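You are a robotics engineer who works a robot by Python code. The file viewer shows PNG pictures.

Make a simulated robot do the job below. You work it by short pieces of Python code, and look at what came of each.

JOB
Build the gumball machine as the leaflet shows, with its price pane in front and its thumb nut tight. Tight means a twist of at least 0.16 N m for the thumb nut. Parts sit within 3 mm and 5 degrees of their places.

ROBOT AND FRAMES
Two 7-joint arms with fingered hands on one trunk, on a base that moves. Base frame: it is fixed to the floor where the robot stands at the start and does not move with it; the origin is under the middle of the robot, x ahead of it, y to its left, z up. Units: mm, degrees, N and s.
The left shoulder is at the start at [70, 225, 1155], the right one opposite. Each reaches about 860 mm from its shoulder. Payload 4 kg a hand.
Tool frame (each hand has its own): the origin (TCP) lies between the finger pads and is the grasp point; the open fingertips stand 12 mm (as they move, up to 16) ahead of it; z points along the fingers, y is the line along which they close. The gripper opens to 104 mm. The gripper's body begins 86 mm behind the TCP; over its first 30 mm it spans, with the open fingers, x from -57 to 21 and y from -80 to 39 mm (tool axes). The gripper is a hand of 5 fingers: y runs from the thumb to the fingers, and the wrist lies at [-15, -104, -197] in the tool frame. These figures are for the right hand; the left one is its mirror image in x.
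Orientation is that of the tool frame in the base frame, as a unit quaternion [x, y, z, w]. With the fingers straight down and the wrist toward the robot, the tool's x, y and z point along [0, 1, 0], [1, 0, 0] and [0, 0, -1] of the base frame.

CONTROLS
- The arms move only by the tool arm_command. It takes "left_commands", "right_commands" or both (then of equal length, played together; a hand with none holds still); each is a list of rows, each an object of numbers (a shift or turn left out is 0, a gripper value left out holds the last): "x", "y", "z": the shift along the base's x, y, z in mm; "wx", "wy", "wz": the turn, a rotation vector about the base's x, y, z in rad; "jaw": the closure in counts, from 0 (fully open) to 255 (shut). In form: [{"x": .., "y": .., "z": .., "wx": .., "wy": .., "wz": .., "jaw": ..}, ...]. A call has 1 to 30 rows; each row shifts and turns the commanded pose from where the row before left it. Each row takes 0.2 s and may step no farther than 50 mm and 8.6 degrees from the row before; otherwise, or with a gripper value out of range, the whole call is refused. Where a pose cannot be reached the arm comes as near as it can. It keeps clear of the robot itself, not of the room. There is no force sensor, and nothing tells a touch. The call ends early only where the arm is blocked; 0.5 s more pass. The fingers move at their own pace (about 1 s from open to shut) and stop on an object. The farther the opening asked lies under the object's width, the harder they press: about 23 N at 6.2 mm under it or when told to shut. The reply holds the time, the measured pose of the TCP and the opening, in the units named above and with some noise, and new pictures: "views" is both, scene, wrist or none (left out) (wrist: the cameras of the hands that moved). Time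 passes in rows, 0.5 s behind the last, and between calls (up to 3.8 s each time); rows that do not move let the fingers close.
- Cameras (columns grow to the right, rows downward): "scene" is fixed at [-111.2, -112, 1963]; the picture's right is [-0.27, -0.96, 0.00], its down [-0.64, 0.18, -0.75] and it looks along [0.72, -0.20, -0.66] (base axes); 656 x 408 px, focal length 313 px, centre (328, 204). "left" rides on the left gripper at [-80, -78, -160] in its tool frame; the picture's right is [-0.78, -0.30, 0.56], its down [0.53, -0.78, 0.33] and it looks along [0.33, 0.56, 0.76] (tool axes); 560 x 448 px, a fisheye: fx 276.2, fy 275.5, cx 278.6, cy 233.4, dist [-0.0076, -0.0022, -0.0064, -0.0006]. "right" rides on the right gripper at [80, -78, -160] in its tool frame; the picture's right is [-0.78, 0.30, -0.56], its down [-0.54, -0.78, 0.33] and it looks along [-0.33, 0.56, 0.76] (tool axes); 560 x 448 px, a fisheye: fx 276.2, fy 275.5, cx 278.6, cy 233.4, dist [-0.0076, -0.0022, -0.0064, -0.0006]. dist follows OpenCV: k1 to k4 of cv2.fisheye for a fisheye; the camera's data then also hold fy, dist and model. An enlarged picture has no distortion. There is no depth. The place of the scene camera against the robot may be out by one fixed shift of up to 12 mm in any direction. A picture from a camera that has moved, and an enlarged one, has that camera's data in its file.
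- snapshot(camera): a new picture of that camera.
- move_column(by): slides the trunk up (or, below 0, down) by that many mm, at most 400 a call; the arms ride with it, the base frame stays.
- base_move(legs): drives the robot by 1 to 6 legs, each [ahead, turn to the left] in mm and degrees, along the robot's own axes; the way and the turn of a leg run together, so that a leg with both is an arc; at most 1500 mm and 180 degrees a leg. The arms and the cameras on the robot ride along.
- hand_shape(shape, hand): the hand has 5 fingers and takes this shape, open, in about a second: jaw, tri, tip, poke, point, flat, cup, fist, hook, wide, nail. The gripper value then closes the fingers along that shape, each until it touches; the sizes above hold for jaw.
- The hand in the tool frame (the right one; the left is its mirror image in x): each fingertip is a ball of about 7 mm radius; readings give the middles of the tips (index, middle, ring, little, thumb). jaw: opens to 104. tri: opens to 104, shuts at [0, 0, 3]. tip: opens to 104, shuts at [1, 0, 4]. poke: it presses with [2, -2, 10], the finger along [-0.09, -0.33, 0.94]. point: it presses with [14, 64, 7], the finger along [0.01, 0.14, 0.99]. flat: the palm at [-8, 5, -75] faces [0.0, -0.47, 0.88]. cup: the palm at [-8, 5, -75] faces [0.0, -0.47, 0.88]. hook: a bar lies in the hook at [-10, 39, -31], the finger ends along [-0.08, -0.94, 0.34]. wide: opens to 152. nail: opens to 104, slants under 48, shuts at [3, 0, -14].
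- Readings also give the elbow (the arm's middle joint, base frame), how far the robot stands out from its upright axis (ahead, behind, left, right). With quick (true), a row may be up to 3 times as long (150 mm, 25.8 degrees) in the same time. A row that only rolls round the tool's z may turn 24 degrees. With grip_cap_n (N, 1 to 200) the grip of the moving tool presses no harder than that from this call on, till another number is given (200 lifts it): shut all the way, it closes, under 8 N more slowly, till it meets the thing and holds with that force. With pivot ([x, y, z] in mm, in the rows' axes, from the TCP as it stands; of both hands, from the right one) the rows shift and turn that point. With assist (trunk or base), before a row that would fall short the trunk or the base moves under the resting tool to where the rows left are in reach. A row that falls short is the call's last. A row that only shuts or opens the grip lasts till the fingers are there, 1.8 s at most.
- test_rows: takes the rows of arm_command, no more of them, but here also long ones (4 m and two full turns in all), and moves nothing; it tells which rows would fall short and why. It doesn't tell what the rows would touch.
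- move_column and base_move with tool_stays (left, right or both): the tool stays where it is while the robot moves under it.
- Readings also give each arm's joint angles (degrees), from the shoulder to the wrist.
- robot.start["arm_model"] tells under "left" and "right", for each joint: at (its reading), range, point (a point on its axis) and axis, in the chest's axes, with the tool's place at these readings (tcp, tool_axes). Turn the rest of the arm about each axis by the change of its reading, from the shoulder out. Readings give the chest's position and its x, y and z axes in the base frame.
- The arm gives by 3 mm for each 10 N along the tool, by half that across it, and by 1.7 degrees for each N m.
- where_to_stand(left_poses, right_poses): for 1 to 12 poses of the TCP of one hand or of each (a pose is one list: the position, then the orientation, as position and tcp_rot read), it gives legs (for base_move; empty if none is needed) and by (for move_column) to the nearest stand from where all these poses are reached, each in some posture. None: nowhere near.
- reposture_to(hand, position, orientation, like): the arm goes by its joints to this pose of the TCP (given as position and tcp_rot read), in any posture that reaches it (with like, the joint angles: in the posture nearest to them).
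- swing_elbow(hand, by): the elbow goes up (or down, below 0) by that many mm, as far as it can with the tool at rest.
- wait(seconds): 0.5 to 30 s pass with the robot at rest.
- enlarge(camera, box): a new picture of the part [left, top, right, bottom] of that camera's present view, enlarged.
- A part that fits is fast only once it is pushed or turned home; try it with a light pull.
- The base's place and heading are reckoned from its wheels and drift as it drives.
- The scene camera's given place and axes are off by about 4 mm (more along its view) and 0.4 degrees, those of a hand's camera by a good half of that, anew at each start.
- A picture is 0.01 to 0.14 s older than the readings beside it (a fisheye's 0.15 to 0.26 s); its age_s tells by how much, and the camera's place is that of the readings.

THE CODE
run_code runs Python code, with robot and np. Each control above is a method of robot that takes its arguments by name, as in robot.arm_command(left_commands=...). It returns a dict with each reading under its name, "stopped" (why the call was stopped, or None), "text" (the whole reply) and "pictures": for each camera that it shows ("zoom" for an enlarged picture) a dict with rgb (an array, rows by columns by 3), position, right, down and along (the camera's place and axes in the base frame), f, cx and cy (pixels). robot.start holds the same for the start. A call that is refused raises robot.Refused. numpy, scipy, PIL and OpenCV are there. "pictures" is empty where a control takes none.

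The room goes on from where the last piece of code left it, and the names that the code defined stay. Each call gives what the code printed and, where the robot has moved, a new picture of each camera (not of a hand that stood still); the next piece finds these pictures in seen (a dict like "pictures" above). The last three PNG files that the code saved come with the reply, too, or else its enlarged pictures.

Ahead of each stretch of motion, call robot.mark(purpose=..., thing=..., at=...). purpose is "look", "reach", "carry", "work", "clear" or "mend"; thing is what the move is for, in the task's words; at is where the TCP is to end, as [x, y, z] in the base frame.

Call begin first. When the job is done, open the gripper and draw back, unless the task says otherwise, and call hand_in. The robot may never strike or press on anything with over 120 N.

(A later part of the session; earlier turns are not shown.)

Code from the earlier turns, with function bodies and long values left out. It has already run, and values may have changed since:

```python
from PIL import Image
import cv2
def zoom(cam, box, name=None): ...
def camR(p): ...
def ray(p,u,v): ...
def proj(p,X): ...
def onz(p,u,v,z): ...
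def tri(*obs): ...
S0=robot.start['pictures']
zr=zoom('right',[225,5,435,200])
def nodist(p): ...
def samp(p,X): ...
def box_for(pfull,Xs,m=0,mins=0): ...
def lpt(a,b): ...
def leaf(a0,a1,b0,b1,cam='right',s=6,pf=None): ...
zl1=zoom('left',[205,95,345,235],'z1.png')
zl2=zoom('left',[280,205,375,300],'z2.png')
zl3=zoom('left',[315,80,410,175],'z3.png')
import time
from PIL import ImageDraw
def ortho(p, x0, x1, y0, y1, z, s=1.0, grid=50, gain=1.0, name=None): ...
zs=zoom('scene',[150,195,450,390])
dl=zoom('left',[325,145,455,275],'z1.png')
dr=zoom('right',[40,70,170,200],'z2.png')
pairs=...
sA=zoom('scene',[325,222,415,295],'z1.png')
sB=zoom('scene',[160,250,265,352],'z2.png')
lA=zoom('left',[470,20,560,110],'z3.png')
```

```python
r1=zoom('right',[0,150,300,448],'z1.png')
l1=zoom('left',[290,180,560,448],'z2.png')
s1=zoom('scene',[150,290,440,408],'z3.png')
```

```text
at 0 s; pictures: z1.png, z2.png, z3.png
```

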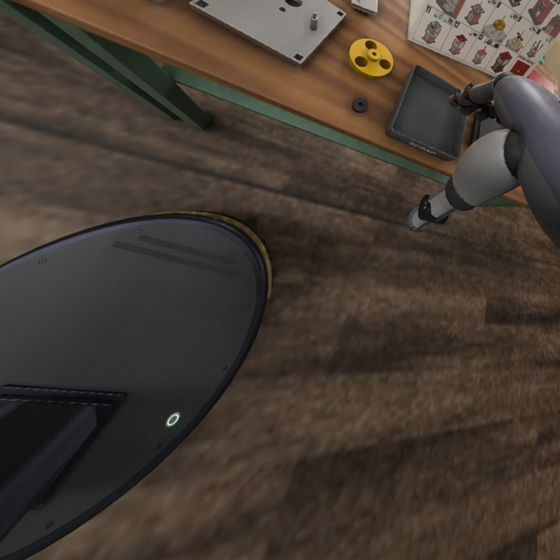

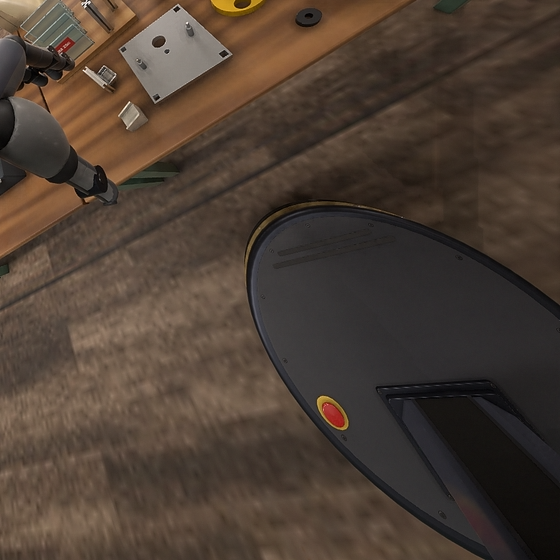

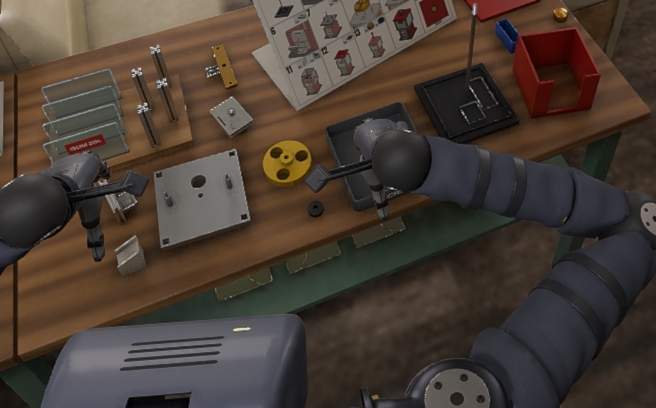

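```python
from scipy.spatial.transform import Rotation as Rot
from scipy.optimize import least_squares
def adj(p,d):
    q=dict(p); R=camR(p); 
    R2=Rot.from_rotvec(np.radians(d[3:6])).as_matrix()@R
    q['position']=np.array(p['position'],float)+R.T@d[:3]
    q['right'],q['down'],q['along']=R2
    return q
obs=[]
def O(name,*lst):
    for cam,p,u,v in lst: obs.append((name,cam,p,u,v))
L,Rr,Sc='left','right','scene'
for k,(a,b) in pairs.items(): O('d'+k,(L,dl,*a),(Rr,dr,*b))
O('dFL',(Sc,sB,349,215));O('dFR',(Sc,sB,495.5,174));O('dNR',(Sc,sB,521,300));O('dNL',(Sc,sB,362,348));O('dhole',(Sc,sB,432,256));O('dbig',(Sc,sB,428.5,231))
a_=a;b_=b
rb=zoom('right',[150,55,240,145]); ra=zoom('right',[5,45,95,145]); rc=zoom('right',[140,135,240,240])
O('c1',(L,zl3,249,266),(Rr,rb,325,277),(Sc,sB,499,82))
O('c2',(L,zl3,403,293),(Rr,rb,319,404),(Sc,sB,527,124))
O('c3',(L,zl3,330,402),(Rr,rb,184,354),(Sc,sB,484,150))
O('c4',(L,zl3,182,366),(Rr,rb,200,221),(Sc,sB,448,108))
O('bh',(L,zl3,146.5,198.5),(Rr,rb,394,202),(Sc,sB,475,26))
O('bh2',(L,zl3,208.5,239),(Rr,rb,361.5,258),(Sc,sB,485,56))
O('bh1',(L,zl3,90,163),(Rr,rb,425,150.5))
O('wh',(L,dl,506,16),(Rr,rc,288.5,172),(Sc,sB,584,188))
O('wa',(Rr,rc,205.5,481),(Sc,sB,636,277))
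O('rod',(Rr,zoom('right',[365,165,485,300]),420,191),(Sc,sA,272,43))
O('lidh',(L,lA,331.5,139),(Sc,zoom('scene',[345,205,440,285]),205.5,73.5))
O('bFL',(L,lA,249,403),(Sc,sA,122,242))
O('bFR',(L,lA,437,250),(Sc,sA,290,186))
O('boxFL',(L,lA,402,209),(Sc,sA,323,107))
O('lidNL',(L,lA,335,223),(Sc,sA,287,80))
O('lidNR',(L,lA,519,50),(Sc,sA,434,31))
O('leafBL',(Rr,zr,41,459),(Sc,zoom('scene',[250,175,365,280]),228,394))
O('chuteA',(L,zl2,359,342),(Rr,dr,72,208),(Sc,sB,317,326))
O('chuteB',(L,zl2,485,467),(Rr,dr,69,312),(Sc,sB,335,381))
names=sorted(set(o[0] for o in obs))
X0={n:tri(*[(p,u,v) for nn,c,p,u,v in obs if nn==n])[0] for n in names}
groups=[['dFL','dFR','dNL','dNR','dhole','dbig'],['c1','c2','c3','c4'],['bh','bh1','bh2'],['dpinL','dpinR'],['bFL','bFR'],['lidNL','lidNR']]
def unpack(x):
    D={L:x[0:6],Rr:x[6:12],Sc:x[12:18]}; P={n:x[18+3*i:21+3*i] for i,n in enumerate(names)}; return D,P
def res(x):
    D,P=unpack(x); r=[]
    for n,c,p,u,v in obs: r+=list((proj(adj(p,D[c]),P[n])-[u,v])/1.2)
    for c in (L,Rr): r+=list(D[c][:3]/1.5)+list(D[c][3:]/0.2)
    r+=list(D[Sc][:3]/8)+list(D[Sc][3:]/0.35)
    for g in groups:
        z=np.array([P[n][2] for n in g]); r+=list((z-z.mean())/0.1)
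    return np.array(r)
s=least_squares(res,np.r_[np.zeros(18),np.concatenate([X0[n] for n in names])],loss='soft_l1')
D0,P0=unpack(s.x); print(D0)
for n in names: print(n,P0[n],[np.round(proj(adj(p,D0[c]),P0[n])-[u,v],1).tolist() for nn,c,p,u,v in obs if nn==n])
Image.new('RGB',(8,8)).save('x.png')
```

```text
{'left': array([-0.5 ,  0.26,  0.13, -0.07, -0.  , -0.21]), 'right': array([ 0.35,  0.31,  0.09, -0.17,  0.05,  0.14]), 'scene': array([ 2.02,  0.6 ,  4.6 , -0.26, -0.17, -0.03])}
bFL [ 751.89 -385.64  796.8 ] [[0.4, 0.1], [-0.4, -0.3]]
bFR [ 768.02 -540.23  796.8 ] [[-0.8, -0.6], [0.6, 1.1]]
bh [918.75 -17.84 787.02] [[0.1, 0.5], [0.3, 0.1], [-0.1, -0.7]]
bh1 [970.6   -9.58 787.01] [[0.2, -0.3], [-0.3, -0.2]]
bh2 [867.77 -25.96 787.01] [[-0.4, -0.3], [-0.1, 0.0], [0.9, 0.8]]
boxFL [ 855.71 -606.18  781.54] [[-1.4, -1.5], [0.5, 2.1]]
c1 [818.13 -27.02 804.63] [[0.6, -0.4], [-0.5, 0.0], [-10.3, -1.2]]
c2 [752.2  -60.25 804.64] [[0.3, -0.1], [-0.3, 0.3], [-1.6, -2.6]]
c3 [727.95 -13.78 804.65] [[-0.4, 2.0], [0.9, 0.1], [0.6, -0.4]]
c4 [794.7   19.5  804.63] [[0.3, -0.3], [-0.6, -0.1], [0.3, -1.2]]
chuteA [556.72 152.45 831.06] [[-0.3, -0.5], [-0.6, 0.6], [0.5, 0.5]]
chuteB [526.39 148.07 780.2 ] [[-0.3, -0.7], [-1.0, 1.3], [0.6, 0.3]]
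dFL [689.16 127.89 800.44] [[0.2, 0.0], [0.1, -1.0], [0.6, 0.3]]
dFR [697.83 -21.09 800.43] [[0.8, -0.5], [-0.8, -0.8], [-0.6, -0.2]]
dNL [540.73 118.78 800.44] [[-0.4, 1.3], [1.2, -0.3], [0.5, 0.6]]
dNR [549.29 -30.08 800.44] [[0.3, 0.3], [0.4, -0.1], [-1.1, -0.4]]
dbig [648.56  50.67 800.44] [[-0.4, 0.5], [0.7, 0.2], [0.2, 0.2]]
dhole [619.46  48.96 800.44] [[-0.1, 0.4], [0.4, -0.3], [0.4, 0.1]]
dpinL [615.84 100.38 842.64] [[-0.1, 0.3], [0.3, 0.1]]
dpinR [622.53  -2.72 842.64] [[0.4, 0.3], [0.3, -1.1]]
leafBL [ 765.11 -146.91  783.07] [[0.9, 0.4], [-1.1, 0.3]]
lidNL [ 890.94 -581.9   790.49] [[0.3, -0.8], [-2.0, -0.0]]
lidNR [ 912.33 -738.97  790.51] [[0.4, 2.3], [0.7, -0.8]]
lidh [ 979.03 -648.2   810.16] [[-0.1, -0.1], [0.1, 0.1]]
rod [ 683.6  -471.82 1074.9 ] [[0.0, 0.2], [-0.2, -0.2]]
wa [ 544.85 -143.46  794.72] [[-0.0, -0.0], [0.1, 0.0]]
wh [ 650.   -109.3   807.41] [[-0.2, -0.3], [-0.1, 0.1], [0.2, 0.4]]
at 0 s; pictures: x.png
```

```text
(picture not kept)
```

```python
AM=robot.start['arm_model']
def rodr(a,t):
    K=np.array([[0,-a[2],a[1]],[a[2],0,-a[0]],[-a[1],a[0],0]]); return np.eye(3)+np.sin(t)*K+(1-np.cos(t))*K@K
class Arm:
    def __init__(s,h):
        m=AM[h]; s.q0=np.array(m['at']); s.lo,s.hi=np.array(m['range']).T
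        s.P=np.array(m['point']); s.A=np.array(m['axis']); s.A/=np.linalg.norm(s.A,axis=1)[:,None]
        s.t=np.array(m['tcp']); s.R=Rot.from_matrix(np.array(m['tool_axes']).T).as_matrix()
    def fk(s,q,full=False):
        R=np.eye(3);t=np.zeros(3);Ps=[];As=[]
        for i in range(7):
            Ps.append(R@s.P[i]+t);As.append(R@s.A[i])
            Ri=rodr(s.A[i],np.radians(q[i]-s.q0[i])); t=t+R@(s.P[i]-Ri@s.P[i]); R=R@Ri
        p=R@s.t+t; Rt=R@s.R
        return (p,Rt,np.array(Ps),np.array(As)) if full else (p,Rt)
    def ik(s,p,R,q,it=60,margin=3):
        q=np.array(q,float); lo=s.lo+margin; hi=s.hi-margin
        for k in range(it):
            pp,RR,Ps,As=s.fk(q,True)
            e=np.r_[(p-pp)/200,Rot.from_matrix(R@RR.T).as_rotvec()]
            if np.linalg.norm(e)<1e-3: break
            J=np.vstack([np.cross(As,pp-Ps).T/200,As.T])
            free=np.ones(7,bool)
            for _ in range(3):
                Jf=J*free; dq=np.degrees(Jf.T@np.linalg.solve(Jf@Jf.T+2e-3*np.eye(6),e))
                bad=((q<=lo+1e-6)&(dq<0))|((q>=hi-1e-6)&(dq>0))
                if not (bad&free).any(): break
                free&=~bad
            m=np.abs(dq).max()
            if m>20: dq*=20/m
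            q=np.clip(q+dq,lo,hi)
        pp,RR,Ps,As=s.fk(q,True)
        return q,np.linalg.norm(p-pp),np.degrees(np.linalg.norm(Rot.from_matrix(R@RR.T).as_rotvec())),Ps[3]
ARM={h:Arm(h) for h in (L,Rr)}
def Rz(d): return rodr([0,0,1],np.radians(d))
def Ry(d): return rodr([0,1,0],np.radians(d))
def Rx(d): return rodr([1,0,0],np.radians(d))
RD=np.array([[0,1,0],[1,0,0],[0,0,-1.]]).T
def ori(h,yaw,tilt=0,lean=0):
    # yaw: heading of tool y (thumb->fingers); tilt>0: about tool y, index side up; lean>0: about tool x, fingertips ahead (wrist back)
    sg=1 if h==Rr else -1
    return Rz(yaw)@RD@Rx(-lean)@Ry(sg*tilt)
print(ori(Rr,0,30).round(2), ori(L,0,30).round(2), ori(Rr,0,0,30).round(2))
def reach(h,p,R,stand,zc,seeds=None):
    Rb=Rz(stand[2]); pc=Rb.T@(np.array(p,float)-[stand[0],stand[1],zc]); Rc=Rb.T@R
    best=None
    for q0 in seeds or [ARM[h].q0,[50,30,-30,70,30,-50,30],[60,40,-60,80,0,0,0]]:
        q,e,ea,el=ARM[h].ik(pc,Rc,q0)
        if best is None or e+3*ea<best[1]+3*best[2]: best=(q,e,ea,el)
        if e<1 and ea<0.5: break
    return best
for h in (L,Rr):
    p,R,Ps,As=ARM[h].fk(ARM[h].q0,True); print(Ps)
# robot base and shelf
print('ring',onz(r1,272,270,200),onz(r1,200,212,200))
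for z in (150,200,250,300): print(z,onz(s1,215,357,z),onz(s1,520,222,z),onz(r1,170,80,z),onz(r1,440,188,z))
print('edge',onz(s1,20,362,780),onz(s1,648,112,780))
```

```text
[[ 0.    1.    0.  ]
 [ 0.87  0.    0.5 ]
 [ 0.5   0.   -0.87]] [[ 0.    1.    0.  ]
 [ 0.87  0.   -0.5 ]
 [-0.5   0.   -0.87]] [[ 0.    0.87  0.5 ]
 [ 1.    0.    0.  ]
 [ 0.    0.5  -0.87]]
[[ 69.8 155.1   0.1]
 [ 69.8 225.1   0.1]
 [144.4 284.7 -26. ]
 [331.1 412.5 -76.6]
 [355.5 333.6 -18.2]
 [365.3 160.3 101.5]
 [398.4 160.3  57.6]]
[[  69.8 -154.9    0.1]
 [  69.8 -224.9    0.1]
 [ 110.9 -313.9  -14.2]
 [ 224.6 -514.1  -41.3]
 [ 274.2 -432.6   -7.8]
 [ 340.6 -243.9   58.6]
 [ 373.7 -243.9   14.7]]
ring [ 179.56 -203.35  200.  ] [261.74  56.59 200.  ]
150 [592.23 144.96 150.  ] [ 706.5  -669.66  150.  ] [563.58 402.8  150.  ] [ 659.95 -714.37  150.  ]
200 [572.83 137.87 200.  ] [ 683.95 -654.28  200.  ] [554.   375.99 200.  ] [ 645.67 -686.71  200.  ]
250 [553.43 130.79 250.  ] [ 661.4 -638.9  250. ] [544.43 349.18 250.  ] [ 631.4  -659.05  250.  ]
300 [534.04 123.7  300.  ] [ 638.85 -623.52  300.  ] [534.85 322.37 300.  ] [ 617.13 -631.39  300.  ]
edge [420.88 340.79 780.  ] [ 567.12 -811.74  780.  ]
at 0 s; pictures: none, as the robot has not moved
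```

```python
poses=[
('chute pick',L,(540,170,825),(8,-35,0)),('chute place',L,(650,-475,845),(-84,-35,0)),
('box pick',Rr,(825,-620,812),(8,10,0)),('box pick2',Rr,(825,-620,812),(98,-20,0)),('box place',Rr,(690,-505,825),(6,15,0)),
('body pick',Rr,(675,-650,880),(-84,35,0)),('body hi',Rr,(683,-472,1200),(-84,35,0)),('body place',Rr,(683,-472,890),(-84,35,0)),
('bodyB pick',Rr,(675,-650,880),(6,35,0)),('bodyB hi',Rr,(683,-472,1200),(6,35,0)),('bodyB place',Rr,(683,-472,890),(6,35,0)),
('door pick',L,(650,190,810),(20,-30,0)),('door place',L,(620,-478,930),(-84,-30,0)),
('coin pickL',L,(773,-20,797),(26,-10,0)),('coin placeL',L,(620,-478,930),(-84,-80,0)),
('handle',Rr,(590,-481,880),(-84,80,0)),('handle2',Rr,(590,-481,880),(96,-60,0)),
('deck pick',L,(619,49,820),(93,-35,0)),('deck place',L,(683,-472,940),(-84,-35,0)),('deck pickB',L,(619,49,820),(-87,35,0)),('deck placeB',L,(683,-472,940),(96,35,0)),
('deck pickC',L,(619,49,820),(93,-35,0)),('deck hi',L,(683,-472,1120),(-84,-35,0)),
('wheel pick',L,(650,-109,800),(0,35,0)),('wheel hi',L,(683,-472,1110),(-30,35,0)),
('brush pick',L,(918,-18,787),(-80,-35,0)),('brush pick2',L,(918,-18,787),(9,30,0)),('brush place',L,(683,-472,960),(6,-35,0)),('brush place2',L,(683,-472,960),(96,30,0)),
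('post pick',L,(850,110,880),(6,0,0)),('post far',L,(755,-530,1000),(-84,0,0)),('post far2',L,(755,-530,1000),(6,0,15)),
('pane pick',L,(875,255,880),(6,0,0)),('pane pick lean',L,(875,255,880),(6,0,15)),('pane back',L,(750,-465,1080),(6,0,0)),('pane right',L,(690,-538,1080),(-84,0,0)),
('lid pick',Rr,(979,-648,802),(0,0,0)),('lid hi',Rr,(683,-472,1110),(0,0,0)),('nut pick',Rr,(850,-750,792),(0,0,0)),
('nut a',Rr,(683,-472,1085),(-60,0,0)),('nut b',Rr,(683,-472,1085),(120,0,0)),('washer',L,(545,-143,788),(0,0,0))]
def check(stand,zcs=(1000,1080,1155,1230,1300,1380)):
    for n,h,p,o in poses:
        row=''
        for zc in zcs:
            q,e,ea,el=reach(h,p,ori(h,*o),stand,zc); row+=' ok  ' if e<1.5 and ea<0.7 else f'{e+3*ea:4.0f} '
        print(f'{n:16s}',h[0],row)
t=time.time();check((200,-280,7));print(time.time()-t)
```

```text
chute pick       l   18    4  ok   ok   ok   ok  
chute place      l  ok   ok   ok   ok   ok   ok  
box pick         r  ok   ok   ok   ok   ok   ok  
box pick2        r  ok   ok   ok   ok   ok    21 
box place        r  ok   ok   ok   ok   ok   ok  
body pick        r  ok   ok   ok   ok   ok   ok  
body hi          r  ok   ok   ok    23   22  ok  
body place       r   18  ok   ok   ok   ok   ok  
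bodyB pick       r  ok   ok   ok   ok   ok   ok  
bodyB hi         r  ok   ok   ok   ok   ok   ok  
bodyB place      r  ok   ok   ok   ok   ok   ok  
door pick        l  ok   ok   ok   ok   ok   ok  
door place       l  ok   ok   ok   ok   ok   ok  
coin pickL       l  ok   ok   ok   ok   ok   ok  
coin placeL      l  ok   ok   ok   ok   ok   ok  
handle           r   77   26  ok   ok   ok   ok  
handle2          r   65   48   10  ok   ok   ok  
deck pick        l  ok   ok   ok   ok   ok   ok  
deck place       l  ok   ok   ok   ok   ok   ok  
deck pickB       l  ok   ok   ok   ok   ok    33 
deck placeB      l  136  139  134  125  123  126 
deck pickC       l  ok   ok   ok   ok   ok   ok  
deck hi          l  ok   ok   ok   ok   ok   ok  
wheel pick       l  ok   ok   ok   ok   ok   ok  
wheel hi         l  ok   ok   ok   ok   ok   ok  
brush pick       l  ok   ok   ok   ok    37   86 
brush pick2      l  ok   ok   ok   ok    73  125 
brush place      l  125  124  130  192  141  205 
brush place2     l  131  135  133  127  123  125 
post pick        l  ok   ok   ok   ok   ok   ok  
post far         l   62   51   50   59   62   81 
post far2        l  127  138  167  184  151  180 
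pane pick        l  ok   ok   ok   ok     9   71 
pane pick lean   l  ok   ok   ok   ok   ok    28 
pane back        l   73   53   49   41   42   57 
pane right       l   53   42   29   21   20   37 
lid pick         r  ok   ok   ok     4  112   87 
lid hi           r  ok   ok   ok   ok   ok   ok  
nut pick         r  ok   ok   ok   ok   ok    18 
nut a            r  ok   ok   ok   ok   ok   ok  
nut b            r  ok   ok   ok   ok   ok   ok  
washer           l   35   19  ok   ok   ok   ok  
3.076080322265625
at 0 s; pictures: none, as the robot has not moved
```

```python
for st in [(240,-380,7),(240,-340,-3)]:
    print(st);check(st,(1080,1155,1230,1300))
```

```text
(240, -380, 7)
chute pick       l  ok   ok   ok   ok  
chute place      l  ok   ok   ok   ok  
box pick         r  ok   ok   ok   ok  
box pick2        r  ok   ok   ok   ok  
box place        r  ok   ok   ok   ok  
body pick        r   40   14  ok   ok  
body hi          r  ok    13   75   62 
body place       r   14  ok   ok   ok  
bodyB pick       r  ok   ok   ok   ok  
bodyB hi         r  ok   ok   ok   ok  
bodyB place      r  ok   ok   ok   ok  
door pick        l  ok   ok   ok   ok  
door place       l  ok   ok   ok   ok  
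coin pickL       l  ok   ok   ok   ok  
coin placeL      l  ok   ok   ok   ok  
handle           r  ok   ok   ok   ok  
handle2          r  115   60  ok   ok  
deck pick        l  ok   ok   ok   ok  
deck place       l  ok   ok   ok   ok  
deck pickB       l  ok   ok   ok   ok  
deck placeB      l  111  117   85   59 
deck pickC       l  ok   ok   ok   ok  
deck hi          l  ok   ok   ok   ok  
wheel pick       l  ok   ok   ok   ok  
wheel hi         l  ok   ok   ok   ok  
brush pick       l  ok   ok   ok    24 
brush pick2      l  ok   ok   ok    35 
brush place      l   29   32   32   28 
brush place2     l   93  106  104   75 
post pick        l  ok   ok   ok   ok  
post far         l  ok   ok   ok   ok  
post far2        l  ok   ok   ok   ok  
pane pick        l  ok   ok    13   44 
pane pick lean   l  ok   ok   ok     9 
pane back        l  ok   ok   ok   ok  
pane right       l  ok   ok   ok   ok  
lid pick         r  ok   ok   ok   ok  
lid hi           r  ok   ok   ok   ok  
nut pick         r  ok   ok   ok   ok  
nut a            r  ok   ok   ok   ok  
nut b            r  ok   ok   ok   ok  
washer           l   70   22  ok   ok  
(240, -340, -3)
chute pick       l   22  ok   ok   ok  
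chute place      l  ok   ok   ok   ok  
box pick         r  ok   ok   ok   ok  
box pick2        r  ok   ok   ok   ok  
box place        r  ok   ok   ok   ok  
body pick        r    6  ok   ok   ok  
body hi          r  ok   ok    49   57 
body place       r    7  ok   ok   ok  
bodyB pick       r  ok   ok   ok   ok  
bodyB hi         r  ok   ok   ok   ok  
bodyB place      r  ok   ok   ok   ok  
door pick        l  ok   ok   ok   ok  
door place       l  ok   ok   ok   ok  
coin pickL       l  ok   ok   ok   ok  
coin placeL      l  ok   ok   ok   ok  
handle           r  ok   ok   ok   ok  
handle2          r   80   34  ok   ok  
deck pick        l  ok   ok   ok   ok  
deck place       l  ok   ok   ok   ok  
deck pickB       l  ok   ok   ok   ok  
deck placeB      l  118  124   93   67 
deck pickC       l  ok   ok   ok   ok  
deck hi          l  ok   ok   ok   ok  
wheel pick       l  ok   ok   ok   ok  
wheel hi         l  ok   ok   ok   ok  
brush pick       l  ok   ok   ok   ok  
brush pick2      l  ok   ok   ok   ok  
brush place      l   12   15   16   15 
brush place2     l   93  114  111   82 
post pick        l  ok   ok   ok   ok  
post far         l  ok   ok   ok   ok  
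post far2        l  ok   ok   ok   ok  
pane pick        l  ok   ok   ok   ok  
pane pick lean   l  ok   ok   ok   ok  
pane back        l  ok   ok   ok   ok  
pane right       l  ok   ok   ok   ok  
lid pick         r  ok   ok   ok    17 
lid hi           r  ok   ok   ok   ok  
nut pick         r  ok   ok   ok   ok  
nut a            r  ok   ok   ok   ok  
nut b            r  ok   ok   ok   ok  
washer           l  108   52  ok   ok
at 0 s; pictures: none, as the robot has not moved
```

```python
LOG=[]
def keep(r):
    global ST
    ST=r; LOG.append({k:v for k,v in r.items() if k not in('pictures',)}); return r
robot.mark(purpose='reach',thing='gumball machine parts',at=[700,-200,1140])
r=keep(robot.move_column(by=80)); print(r['text'])
r=keep(robot.base_move(legs=[[60,-65],[330,0],[55,67]])); print(r['text'])
```

```text
time_s: 1.6
left_position: [471.1, 144.5, 1138.3]
left_tcp_rot: [0.708, 0.707, -0.002, -0.001]
left_gripper_width: 103.8
left_shape: jaw
left_fingertips: [[-6.4, 57.9, 3.1], [11.4, 59.1, 4.5], [28.2, 60.3, -0.5], [42.1, 57.0, -19.5], [-0.3, -59.3, 1.8]]
left_joint angles: [70.7, 36.9, -45.8, 127.5, 55.7, -115.4, 65.2]
left_elbow: [330.1, 411.3, 1156.8]
right_position: [446.4, -228.6, 1095.4]
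right_tcp_rot: [0.707, 0.707, -0.001, 0.0]
right_gripper_width: 103.9
right_shape: jaw
right_fingertips: [[5.4, 57.6, 3.2], [-10.5, 59.1, 3.6], [-28.0, 58.9, -0.2], [-43.4, 57.3, -19.4], [-0.1, -59.3, 2.2]]
right_joint angles: [70.7, 63.7, -54.4, 135.9, 62.5, -93.9, 63.7]
right_elbow: [226.1, -512.3, 1192.2]
trunk travel left (down, up): [-730.0, 210.0]
robot x, y, heading: [-2.5, -0.2, 0.1]
stands out: [547.0, 270.0, 489.0, 586.0]
chest position: [0.7, -1.4, 1234.3]
chest axes: [[1.0, 0.0, -0.0008], [0.0, 1.0, 0.0002], [0.0008, -0.0002, 1.0]]
time_s: 9.8
left_position: [696.2, -198.0, 1139.1]
left_tcp_rot: [0.693, 0.721, 0.0, -0.001]
left_gripper_width: 103.8
left_shape: jaw
left_fingertips: [[-6.4, 57.9, 3.1], [11.4, 59.1, 4.5], [28.2, 60.3, -0.5], [42.1, 57.0, -19.5], [-0.3, -59.3, 1.8]]
left_joint angles: [70.7, 36.9, -45.7, 127.6, 55.7, -115.4, 65.2]
left_elbow: [546.6, 65.7, 1159.1]
right_position: [687.1, -571.9, 1095.9]
right_tcp_rot: [0.692, 0.721, 0.001, -0.001]
right_gripper_width: 103.9
right_shape: jaw
right_fingertips: [[5.4, 57.6, 3.2], [-10.5, 59.1, 3.6], [-28.0, 58.9, -0.2], [-43.4, 57.3, -19.4], [-0.1, -59.3, 2.2]]
right_joint angles: [70.6, 63.7, -54.3, 135.9, 62.6, -93.9, 63.6]
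right_elbow: [480.1, -866.0, 1193.1]
trunk travel left (down, up): [-729.0, 211.0]
robot x, y, heading: [233.0, -360.7, 2.3]
stands out: [546.0, 270.0, 490.0, 586.0]
chest position: [233.7, -361.5, 1234.9]
chest axes: [[0.9992, 0.0408, 0.0], [-0.0408, 0.9992, -0.0002], [0.0, 0.0002, 1.0]]
at 10 s; pictures: scene, right, left
```

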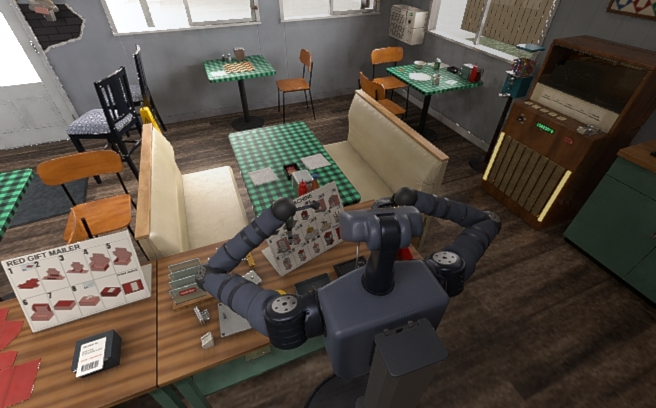

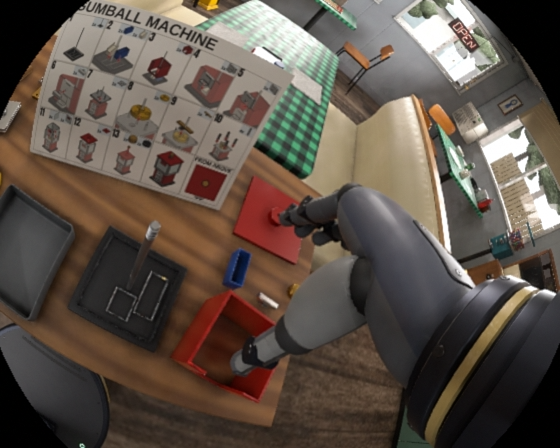

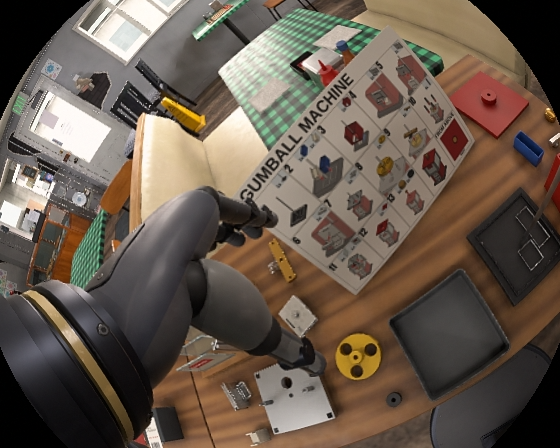

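```python
V={}  # named views
def Rq(q): return Rot.from_quat(q).as_matrix()
def Z(name,cam,box,save=None):
    p=robot.enlarge(camera=cam,box=[int(b) for b in box])['pictures']['zoom']; p=dict(p); p['cam']=cam; p['st']=len(LOG)-1
    V[name]=p
    if save: Image.fromarray(p['rgb']).save(save)
    return p
def camintool(p,h,st):
    R=Rq(st[h+'_tcp_rot']); return R.T@(p['position']-np.array(st[h+'_position'])), np.degrees(Rot.from_matrix(camR(p)@R).as_rotvec())
for h in (L,Rr): print(camintool(S0[h],h,robot.start),camintool(seen[h],h,ST))
S1={k:dict(v) for k,v in seen.items()}
Z('r1base',Rr,[65,215,205,355],'z1.png');Z('r1box',Rr,[215,235,310,330],'z2.png');Z('r1body',Rr,[165,280,295,410],'z3.png')
Z('r1lid',Rr,[225,170,325,270])
```

```text
(array([ -80.54,  -78.71, -159.28]), array([ 38.8 ,  38.59, 143.58])) (array([ -79.68,  -77.44, -159.21]), array([ 38.56,  38.64, 143.61]))
(array([  82.17,  -77.77, -159.83]), array([  38.49,  -38.27, -143.77])) (array([  81.1 ,  -77.65, -159.08]), array([  38.86,  -38.31, -143.62]))
at 10 s; pictures: z1.png, z2.png, z3.png
```

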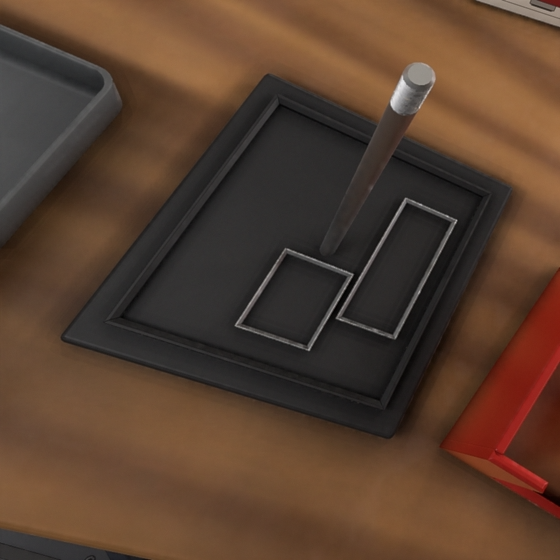

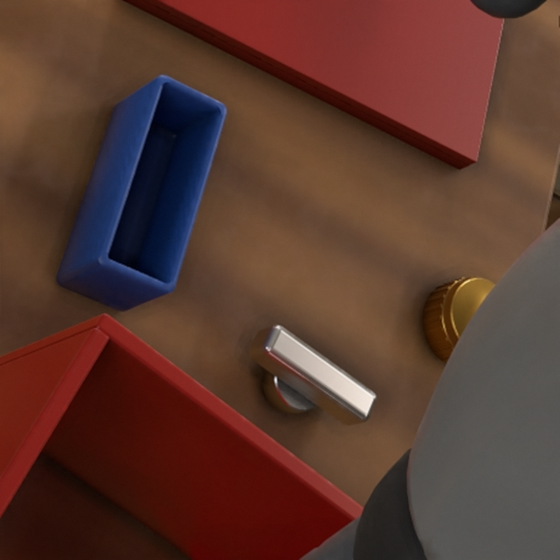

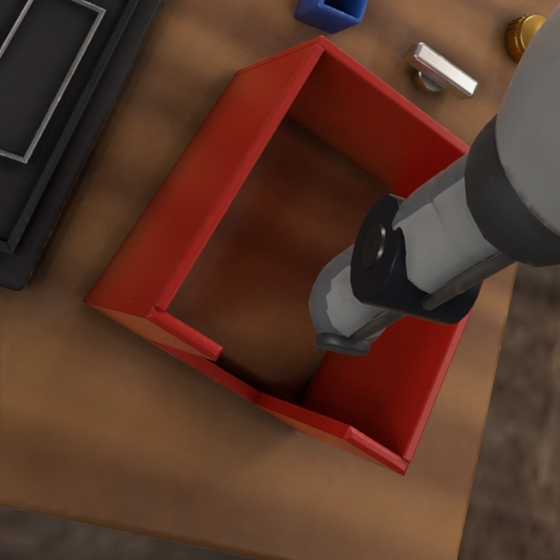

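```python
Z('l1base',L,[450,175,560,310],'z1.png');Z('l1box',L,[455,65,560,175],'z2.png');Z('l1deck',L,[215,335,345,448],'z3.png')
Z('l1coin',L,[245,232,350,342]);Z('l1wheel',L,[320,320,420,420]);
```

```text
at 10 s; pictures: z1.png, z2.png, z3.png
```

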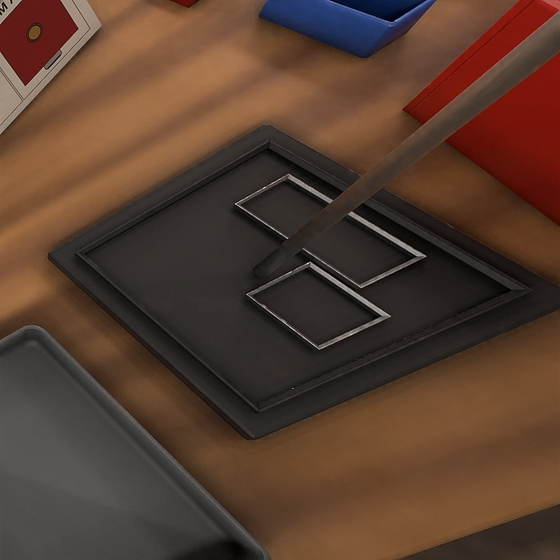

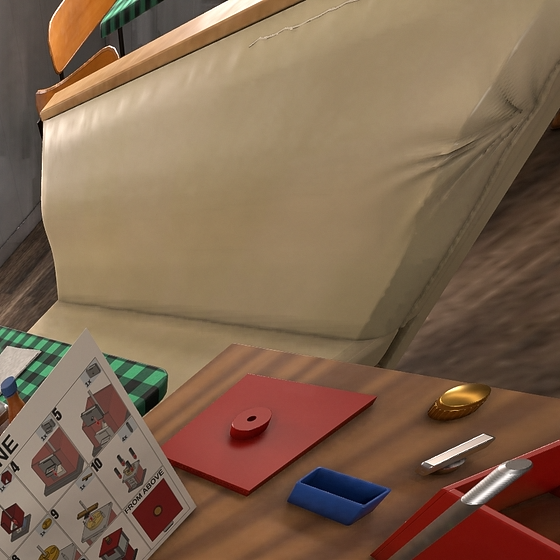

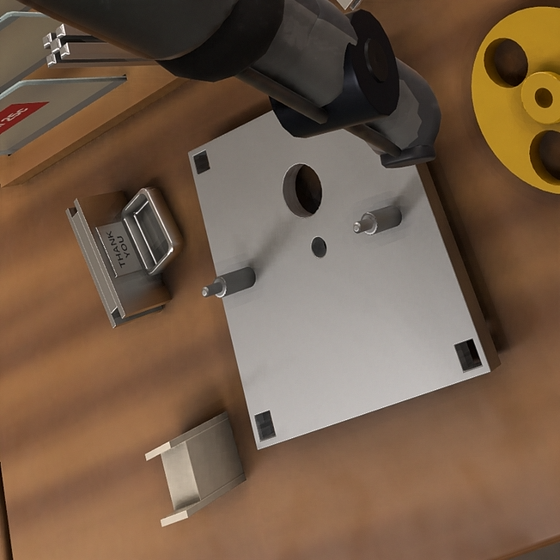

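```python
def up(p,box,s=3,name=None,gain=1.0,pts=None,segs=None,step=20):
    x0,y0,x1,y1=box
    M=np.array([[s,0,-x0*s+ (s-1)/2*0],[0,s,-y0*s]],float)
    im=cv2.warpAffine(p['rgb'],M,(int((x1-x0)*s),int((y1-y0)*s)),flags=cv2.INTER_CUBIC)
    im=(255*np.clip(im/255*1.0,0,1)**(1/gain)).astype(np.uint8)
    I=Image.fromarray(im); d=ImageDraw.Draw(I,'RGBA')
    if step:
        for u in range(int(np.ceil(x0/step)*step),int(x1),step): d.line([((u-x0)*s,0),((u-x0)*s,6)],fill=(255,255,0)); d.text(((u-x0)*s+2,5),str(u),fill=(255,255,0))
        for v in range(int(np.ceil(y0/step)*step),int(y1),step): d.line([(0,(v-y0)*s),(6,(v-y0)*s)],fill=(255,255,0)); d.text((8,(v-y0)*s-4),str(v),fill=(255,255,0))
    for (u,v) in (pts if pts is not None else []):
        a,b=(u-x0)*s,(v-y0)*s; d.ellipse([a-2,b-2,a+2,b+2],outline=(0,255,0))
    for sg in (segs or []):
        col=(0,255,0,200)
        if isinstance(sg,tuple): sg,col=sg
        d.line([((u-x0)*s,(v-y0)*s) for u,v in sg],fill=col,width=1)
    if name: I.save(name)
    return I
Z('r1pock',Rr,[90,250,183,343],'z1.png');Z('l1pock',L,[480,190,560,270],'z2.png')
Z('r1rod',Rr,[110,200,200,290],'z3.png')
```

```text
at 10 s; pictures: z1.png, z2.png, z3.png
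```

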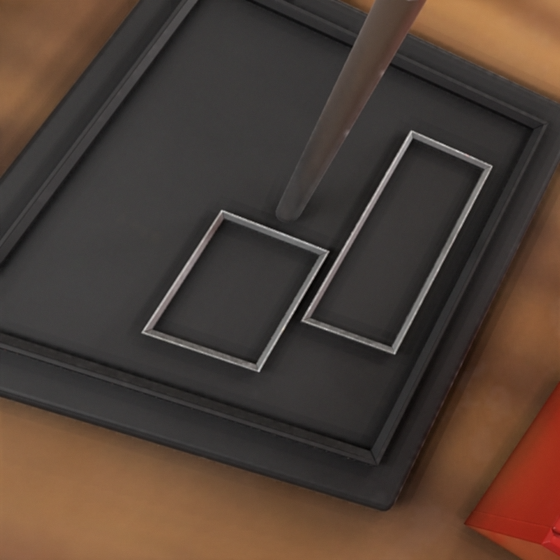

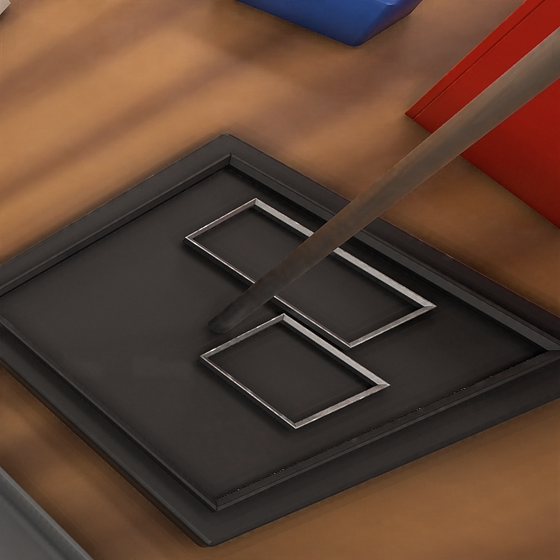

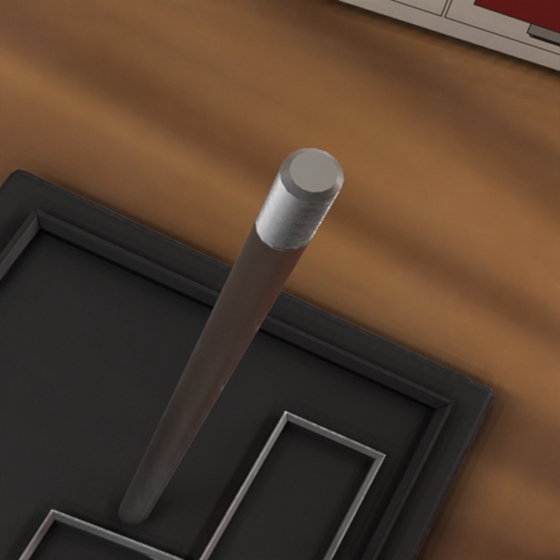

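```python
for h in (L,Rr): print(camR(S0[h])[:,2],camR(S1[h])[:,2],S0[h]['position'][2],S1[h]['position'][2])
PAR={}   # name -> [value, prior mean, sigma]
def par(n,v,sig=None): PAR[n]=[float(v),float(v),sig]
PT={}    # name -> function(params)->xyz
OBS=[]   # (point, view, u, v, sigma)
def free(n,X):
    for a,x in zip('xyz',X): par(n+'.'+a,x)
    PT[n]=lambda P,n=n:(P[n+'.x'],P[n+'.y'],P[n+'.z'])
def body(o,x,y,yaw): par(o+'.x',x);par(o+'.y',y);par(o+'.yaw',yaw)
def val(P,e):
    if isinstance(e,str): return -P[e[1:]] if e[0]=='-' else P[e]
    return e(P) if callable(e) else e
def bp(o,n,ex,ey,ez):
    def f(P):
        c,s=np.cos(np.radians(P[o+'.yaw'])),np.sin(np.radians(P[o+'.yaw'])); x,y=val(P,ex),val(P,ey)
        return (P[o+'.x']+c*x-s*y,P[o+'.y']+s*x+c*y,val(P,ez))
    PT[n]=f
def ob(view,sig=1.0,**kw):
    for n,(u,v) in kw.items():
        OBS[:]=[o for o in OBS if not(o[0]==n and o[1]==view)]
        OBS.append((n,view,u,v,sig))
        if n not in PT: PT[n]=None
SIGS=(0.3,0.05)
def cur(): return {k:v[0] for k,v in PAR.items()}
def d6(P,pre): return np.array([P.get(f'{pre}.{i}',0.) for i in range(6)])
def vpose(p,P):
    R=camR(p); R=Rot.from_matrix(R).as_matrix() if '_R' not in p else p['_R']; p['_R']=R
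    d=d6(P,'cam'+p['cam'])+(d6(P,f"st{p['st']}{p['cam']}") if p['cam']!=Sc else 0)
    pos=np.array(p['position'],float)+R.T@d[:3]; 
    a=np.linalg.norm(d[3:]); R2=(rodr(d[3:]/a,np.radians(a)) if a>1e-12 else np.eye(3))@R
    if p['st']<0 and p['cam']!=Sc:
        Q=Rz(P['s0.yaw']); pos=Q@(pos-[600,0,0])+[600+P['s0.x'],P['s0.y'],0]; R2=R2@Q.T
    return pos,R2
def C(name,P=None):
    p=V[name] if isinstance(name,str) else name; q=dict(p); pos,R=vpose(p,P or cur()); q['position']=pos; q['right'],q['down'],q['along']=R; return q
for c,(a,b) in {L:(1.5,0.2),Rr:(1.5,0.2),Sc:(10,0.5)}.items():
    for i in range(6): par(f'cam{c}.{i}',0,a if i<3 else b)
par('s0.x',0,15);par('s0.y',0,15);par('s0.yaw',0,1.5)
def solve(show=True,only=None,thr=2.0):
    for n in list(PT):
        if PT[n] is None:
            o=[(C(w),u,v) for m,w,u,v,s in OBS if m==n]
            if len(o)>1: free(n,tri(*o)[0])
    ob_=[o for o in OBS if PT[o[0]] is not None]
    for o in ob_:
        p=V[o[1]]
        if p['cam']!=Sc and f"st{p['st']}{p['cam']}.0" not in PAR:
            for i in range(6): par(f"st{p['st']}{p['cam']}.{i}",0,SIGS[0] if i<3 else SIGS[1])
    keys=[k for k in PAR if only is None or only(k)]; P=cur()
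    pn=sorted(set(o[0] for o in ob_)); pi=np.array([pn.index(o[0]) for o in ob_])
    vk=lambda w:(V[w]['st'],V[w]['cam']); vs=sorted(set(vk(o[1]) for o in ob_)); vi=np.array([vs.index(vk(o[1])) for o in ob_]); rep={vk(o[1]):V[o[1]] for o in ob_}
    K=np.array([[V[o[1]]['f'],V[o[1]]['cx'],V[o[1]]['cy']] for o in ob_]); UV=np.array([o[2:4] for o in ob_],float); SG=np.array([o[4] for o in ob_])[:,None]
    class Tr(dict):
        def __getitem__(s,k): s.used.add(k); return dict.__getitem__(s,k)
        def get(s,k,d=None): s.used.add(k); return dict.get(s,k,d)
    T=Tr(P); depP={};depV={}
    for i,n in enumerate(pn):
        T.used=set(); PT[n](T)
        for k in T.used: depP.setdefault(k,[]).append(i)
    for i,k_ in enumerate(vs):
        T.used=set(); vpose(rep[k_],T)
        for k in T.used: depV.setdefault(k,[]).append(i)
    def rr(X,Po,Ro):
        c=np.einsum('nij,nj->ni',Ro[vi],X[pi]-Po[vi]); return ((K[:,:1]*c[:,:2]/c[:,2:]+K[:,1:]-UV)/SG).ravel()
    sig=np.array([PAR[k][2] or 300. for k in keys]); mu=np.array([PAR[k][1] for k in keys])
    for it in range(12):
        X=np.array([PT[n](P) for n in pn],float); vp=[vpose(rep[k],P) for k in vs]; Po=np.array([a for a,b in vp]); Ro=np.array([b for a,b in vp])
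        r=rr(X,Po,Ro); J=np.zeros((len(r),len(keys)))
        for j,k in enumerate(keys):
            if k not in depP and k not in depV: continue
            P[k]+=1e-4; X2=X.copy();P2=Po.copy();R2=Ro.copy()
            for i in depP.get(k,[]): X2[i]=PT[pn[i]](P)
            for i in depV.get(k,[]): P2[i],R2[i]=vpose(rep[vs[i]],P)
            J[:,j]=(rr(X2,P2,R2)-r)/1e-4; P[k]-=1e-4
        w=1/np.sqrt(1+(r/2)**2) if it>1 else np.ones(len(r))
        x=np.array([P[k] for k in keys]); H=J.T@(J*w[:,None])+np.diag(1/sig**2)
        dx=-np.linalg.solve(H,J.T@(w*r)+(x-mu)/sig**2)
        for k,d in zip(keys,dx): P[k]+=d
        if it>3 and np.abs(dx).max()<2e-3: break
    global SD; SD=dict(zip(keys,np.sqrt(np.diag(np.linalg.inv(H)))))
    for k in keys: PAR[k][0]=P[k]
    r=r.reshape(-1,2)
    if show:
        print('rms',np.sqrt((r**2).mean()).round(2),'n',len(r))
        for o,e in zip(ob_,r):
            if np.abs(e).max()>thr: print('  big',o[:2],(e*o[4]).round(1))
def show(*pre):
    for p_ in pre: print(' '.join(f"{k}={v[0]:.2f}±{SD.get(k,0):.2f}" for k,v in PAR.items() if k.startswith(p_)))
def X(n): return np.array(PT[n](cur()),float)
# import the start observations
for i,(n,c,p,u,v) in enumerate(obs):
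    nm=None
    for k,w in V.items():
        if w.get('_id')==id(p): nm=k
    if nm is None: nm=f's0v{i}'; V[nm]=dict(p,cam=c,st=-1,_id=id(p))
    if n in('bFL','bFR','boxFL') or (n=='c1' and c==Sc): continue
    ob(nm,1.2,**{n:(u,v)})
body('deck',619.5,49,3.3); par('deck.h',74.6);par('deck.z',800.4);par('deck.big',29);par('deck.pin',51.7);par('deck.pz',842.6)
for n,sx,sy in [('dFL','','' ),('dFR','','-'),('dNL','-',''),('dNR','-','-')]: bp('deck',n,sx+'deck.h',sy+'deck.h','deck.z')
bp('deck','dhole',0,0,'deck.z');bp('deck','dbig','deck.big',0,'deck.z');bp('deck','dpinL',0,'deck.pin','deck.pz');bp('deck','dpinR',0,'-deck.pin','deck.pz')
body('coin',773,-20,26);par('coin.w',37);par('coin.h',26);par('coin.z',804.6)
for n,sx,sy in [('c4','','' ),('c1','','-'),('c3','-',''),('c2','-','-')]: bp('coin',n,sx+'coin.w',sy+'coin.h','coin.z')
body('M',683,-472,6);par('M.rz',800);par('M.top',1075)
for k,v in dict(cf=-10,cn=-55,cw=18,bf=40,bn=-40,bl=-20,br=-50,rim=68,rimz=800).items(): par('M.'+k,v)
bp('M','rod',0,0,'M.top')
for n,a,b in [('cFL','M.cf','M.cw'),('cFR','M.cf','-M.cw'),('cNL','M.cn','M.cw'),('cNR','M.cn','-M.cw'),('xFL','M.bf','M.bl'),('xFR','M.bf','M.br'),('xNL','M.bn','M.bl'),('xNR','M.bn','M.br')]: bp('M',n,a,b,'M.rz')
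for n,sx,sy in [('rFL','','' ),('rFR','','-'),('rNL','-',''),('rNR','-','-')]: bp('M',n,sx+'M.rim',sy+'M.rim','M.rimz')
ob('r1pock',cFL=(221,210),cFR=(329,251),cNR=(259,372),cNL=(142,332),xFL=(411,131),xFR=(492,166),xNR=(395,354),xNL=(302,320),rFR=(546,121),rNR=(377,465))
ob('l1pock',cFL=(200,356),cFR=(284,313),cNR=(390,385),cNL=(296,428),xFL=(184,239),xFR=(256,198),xNR=(436,306),xNL=(351,347),rFR=(231,154),rNL=(217,503))
ob('r1rod',rod=(313,171),rFL=(38,211));ob('l1box',rod=(518,466),lidh=(252,417),lidNL=(247,490),lidNR=(377,398))
ob('r1box',lidNR=(477,161))
ob('l1deck',dFL=(187,152),dNL=(258,449),dNR=(490,372),dhole=(319,246.5),dbig=(302,190),dpinL=(206,292),dpinR=(358,226),wh=(543.5,97))
solve(); show('cam','s0','M.','deck','coin','lid','st')
Z('l1coin',L,[245,232,350,342],'z1.png');Z('l1wheel',L,[320,320,420,420],'z2.png');Image.fromarray(V['r1lid']['rgb']).save('z3.png')
```

```text
[-0.56 -0.33 -0.76] [-0.56 -0.33 -0.76] 1218.5 1298.3
[ 0.56 -0.33 -0.76] [ 0.56 -0.33 -0.76] 1175.5 1255.2
rms 0.67 n 97
  big ('rNR', 'r1pock') [-0.2 -4.6]
  big ('rNL', 'l1pock') [0.3 3. ]
camleft.0=-1.15±1.23 camleft.1=0.31±1.13 camleft.2=-0.23±1.10 camleft.3=-0.10±0.10 camleft.4=-0.02±0.10 camleft.5=-0.11±0.12 camright.0=0.43±1.14 camright.1=0.61±1.18 camright.2=0.79±1.17 camright.3=-0.29±0.09 camright.4=0.16±0.07 camright.5=-0.03±0.11 camscene.0=3.21±3.80 camscene.1=6.23±3.91 camscene.2=2.84±6.80 camscene.3=-0.63±0.16 camscene.4=-0.50±0.16 camscene.5=-0.13±0.13
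s0.x=1.29±1.90 s0.y=-8.70±2.33 s0.yaw=-0.23±0.08
M.x=684.11±1.20 M.y=-481.59±1.24 M.yaw=6.17±0.15 M.rz=802.70±3.46 M.top=1073.61±1.62 M.cf=-8.74±0.25 M.cn=-51.68±0.41 M.cw=18.55±0.17 M.bf=41.84±0.39 M.bn=-32.74±0.32 M.bl=-22.17±0.26 M.br=-55.27±0.42 M.rim=66.00±0.47 M.rimz=805.14±3.49
deck.x=620.62±1.57 deck.y=40.18±3.16 deck.yaw=3.19±0.17 deck.h=74.30±0.52 deck.z=802.63±3.08 deck.big=28.95±0.44 deck.pin=51.73±0.43 deck.pz=843.70±2.84
coin.x=774.17±1.90 coin.y=-29.48±2.78 coin.yaw=26.54±0.28 coin.w=37.08±0.35 coin.h=25.97±0.25 coin.z=806.46±3.20
lidh.x=981.68±3.35 lidh.y=-661.64±2.90 lidh.z=810.42±4.15 lidNL.x=894.43±2.68 lidNL.y=-596.51±2.39 lidNL.z=788.54±4.12 lidNR.x=913.54±2.72 lidNR.y=-750.17±2.87 lidNR.z=793.10±4.19
st-1left.0=-0.05±0.29 st-1left.1=0.03±0.29 st-1left.2=0.04±0.29 st-1left.3=-0.02±0.05 st-1left.4=0.00±0.04 st-1left.5=-0.02±0.05 st-1right.0=0.09±0.29 st-1right.1=0.02±0.29 st-1right.2=-0.04±0.29 st-1right.3=-0.02±0.05 st-1right.4=-0.01±0.05 st-1right.5=0.02±0.05 st1right.0=-0.07±0.29 st1right.1=0.00±0.28 st1right.2=0.07±0.29 st1right.3=0.00±0.05 st1right.4=0.02±0.05 st1right.5=-0.03±0.05 st1left.0=0.00±0.29 st1left.1=-0.02±0.29 st1left.2=-0.05±0.29 st1left.3=0.01±0.05 st1left.4=-0.00±0.04 st1left.5=0.01±0.05
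at 10 s; pictures: z1.png, z2.png, z3.png
```

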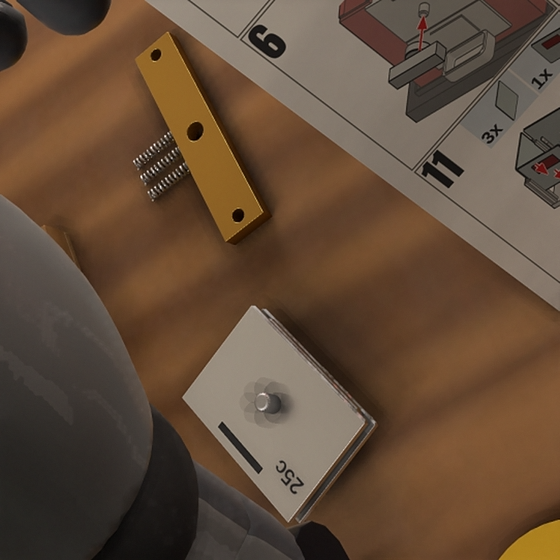

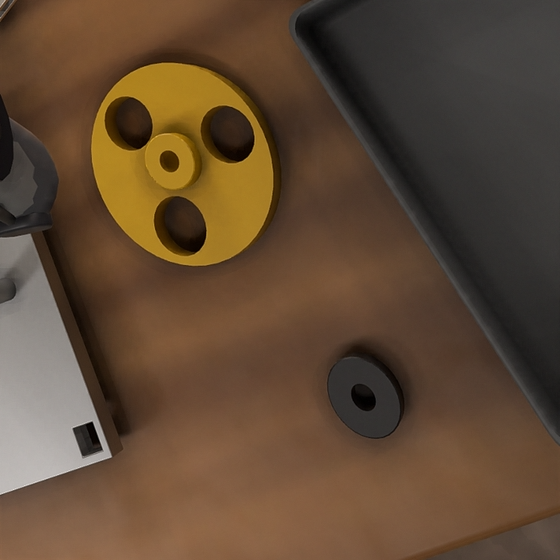

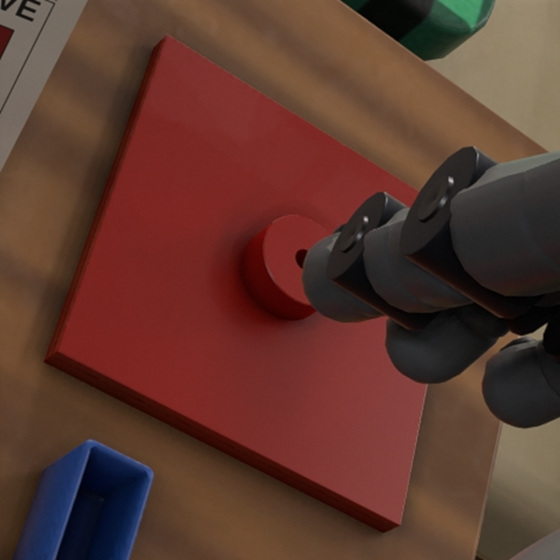

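```python
def reg(nm,p,c):
    for k,w in list(V.items()):
        if w.get('_id')==id(p) and k!=nm:
            V[nm]=V.pop(k); OBS[:]=[(o[0],nm if o[1]==k else o[1])+o[2:] for o in OBS]; return
    V[nm]=dict(p,cam=c,st=-1,_id=id(p))
for nm,p,c in [('l0rack',zl1,L),('l0door',zl2,L),('l0coin',zl3,L),('l0deck',dl,L),('r0deck',dr,Rr),('r0door',ra,Rr),('r0coin',rb,Rr),('r0wheel',rc,Rr),('sB',sB,Sc),('sA',sA,Sc)]: reg(nm,p,c)
ob('l1coin',c1=(254,305),c2=(370,424),c3=(290,521),c4=(182,398),bh=(195,131),bh1=(155.5,54.5),bh2=(237.5,215.5))
ob('l1wheel',wh=(169.5,161),wa=(363.5,397))
ob('r1lid',lidNL=(55,349),lidNR=(401,525))
OBS[:]=[o for o in OBS if o[0] not in('rNR','rNL','chuteA','chuteB')]
solve()
def tile(ims,name,cols=2):
    w=max(i.size[0] for i in ims);h=max(i.size[1] for i in ims); rows=(len(ims)+cols-1)//cols
    T=Image.new('RGB',(w*cols,h*rows))
    for k,i in enumerate(ims): T.paste(i,((k%cols)*w,(k//cols)*h))
    T.save(name)
Z('l1door',L,[222,378,292,448],'z1.png')
tile([up(V['l0door'],[270,330,500,560],3,gain=1.3),up(V['r0door'],[150,350,380,540],3,gain=1.3)],'z2.png')
```

```text
rms 0.62 n 100
  big ('lidNR', 'sA') [ 0.3 -2.5]
  big ('lidNL', 'l1box') [-0.  2.]
  big ('c2', 'l1coin') [-2.6 -1.4]
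  big ('c3', 'l1coin') [0.6 2. ]
at 10 s; pictures: z1.png, z2.png
```

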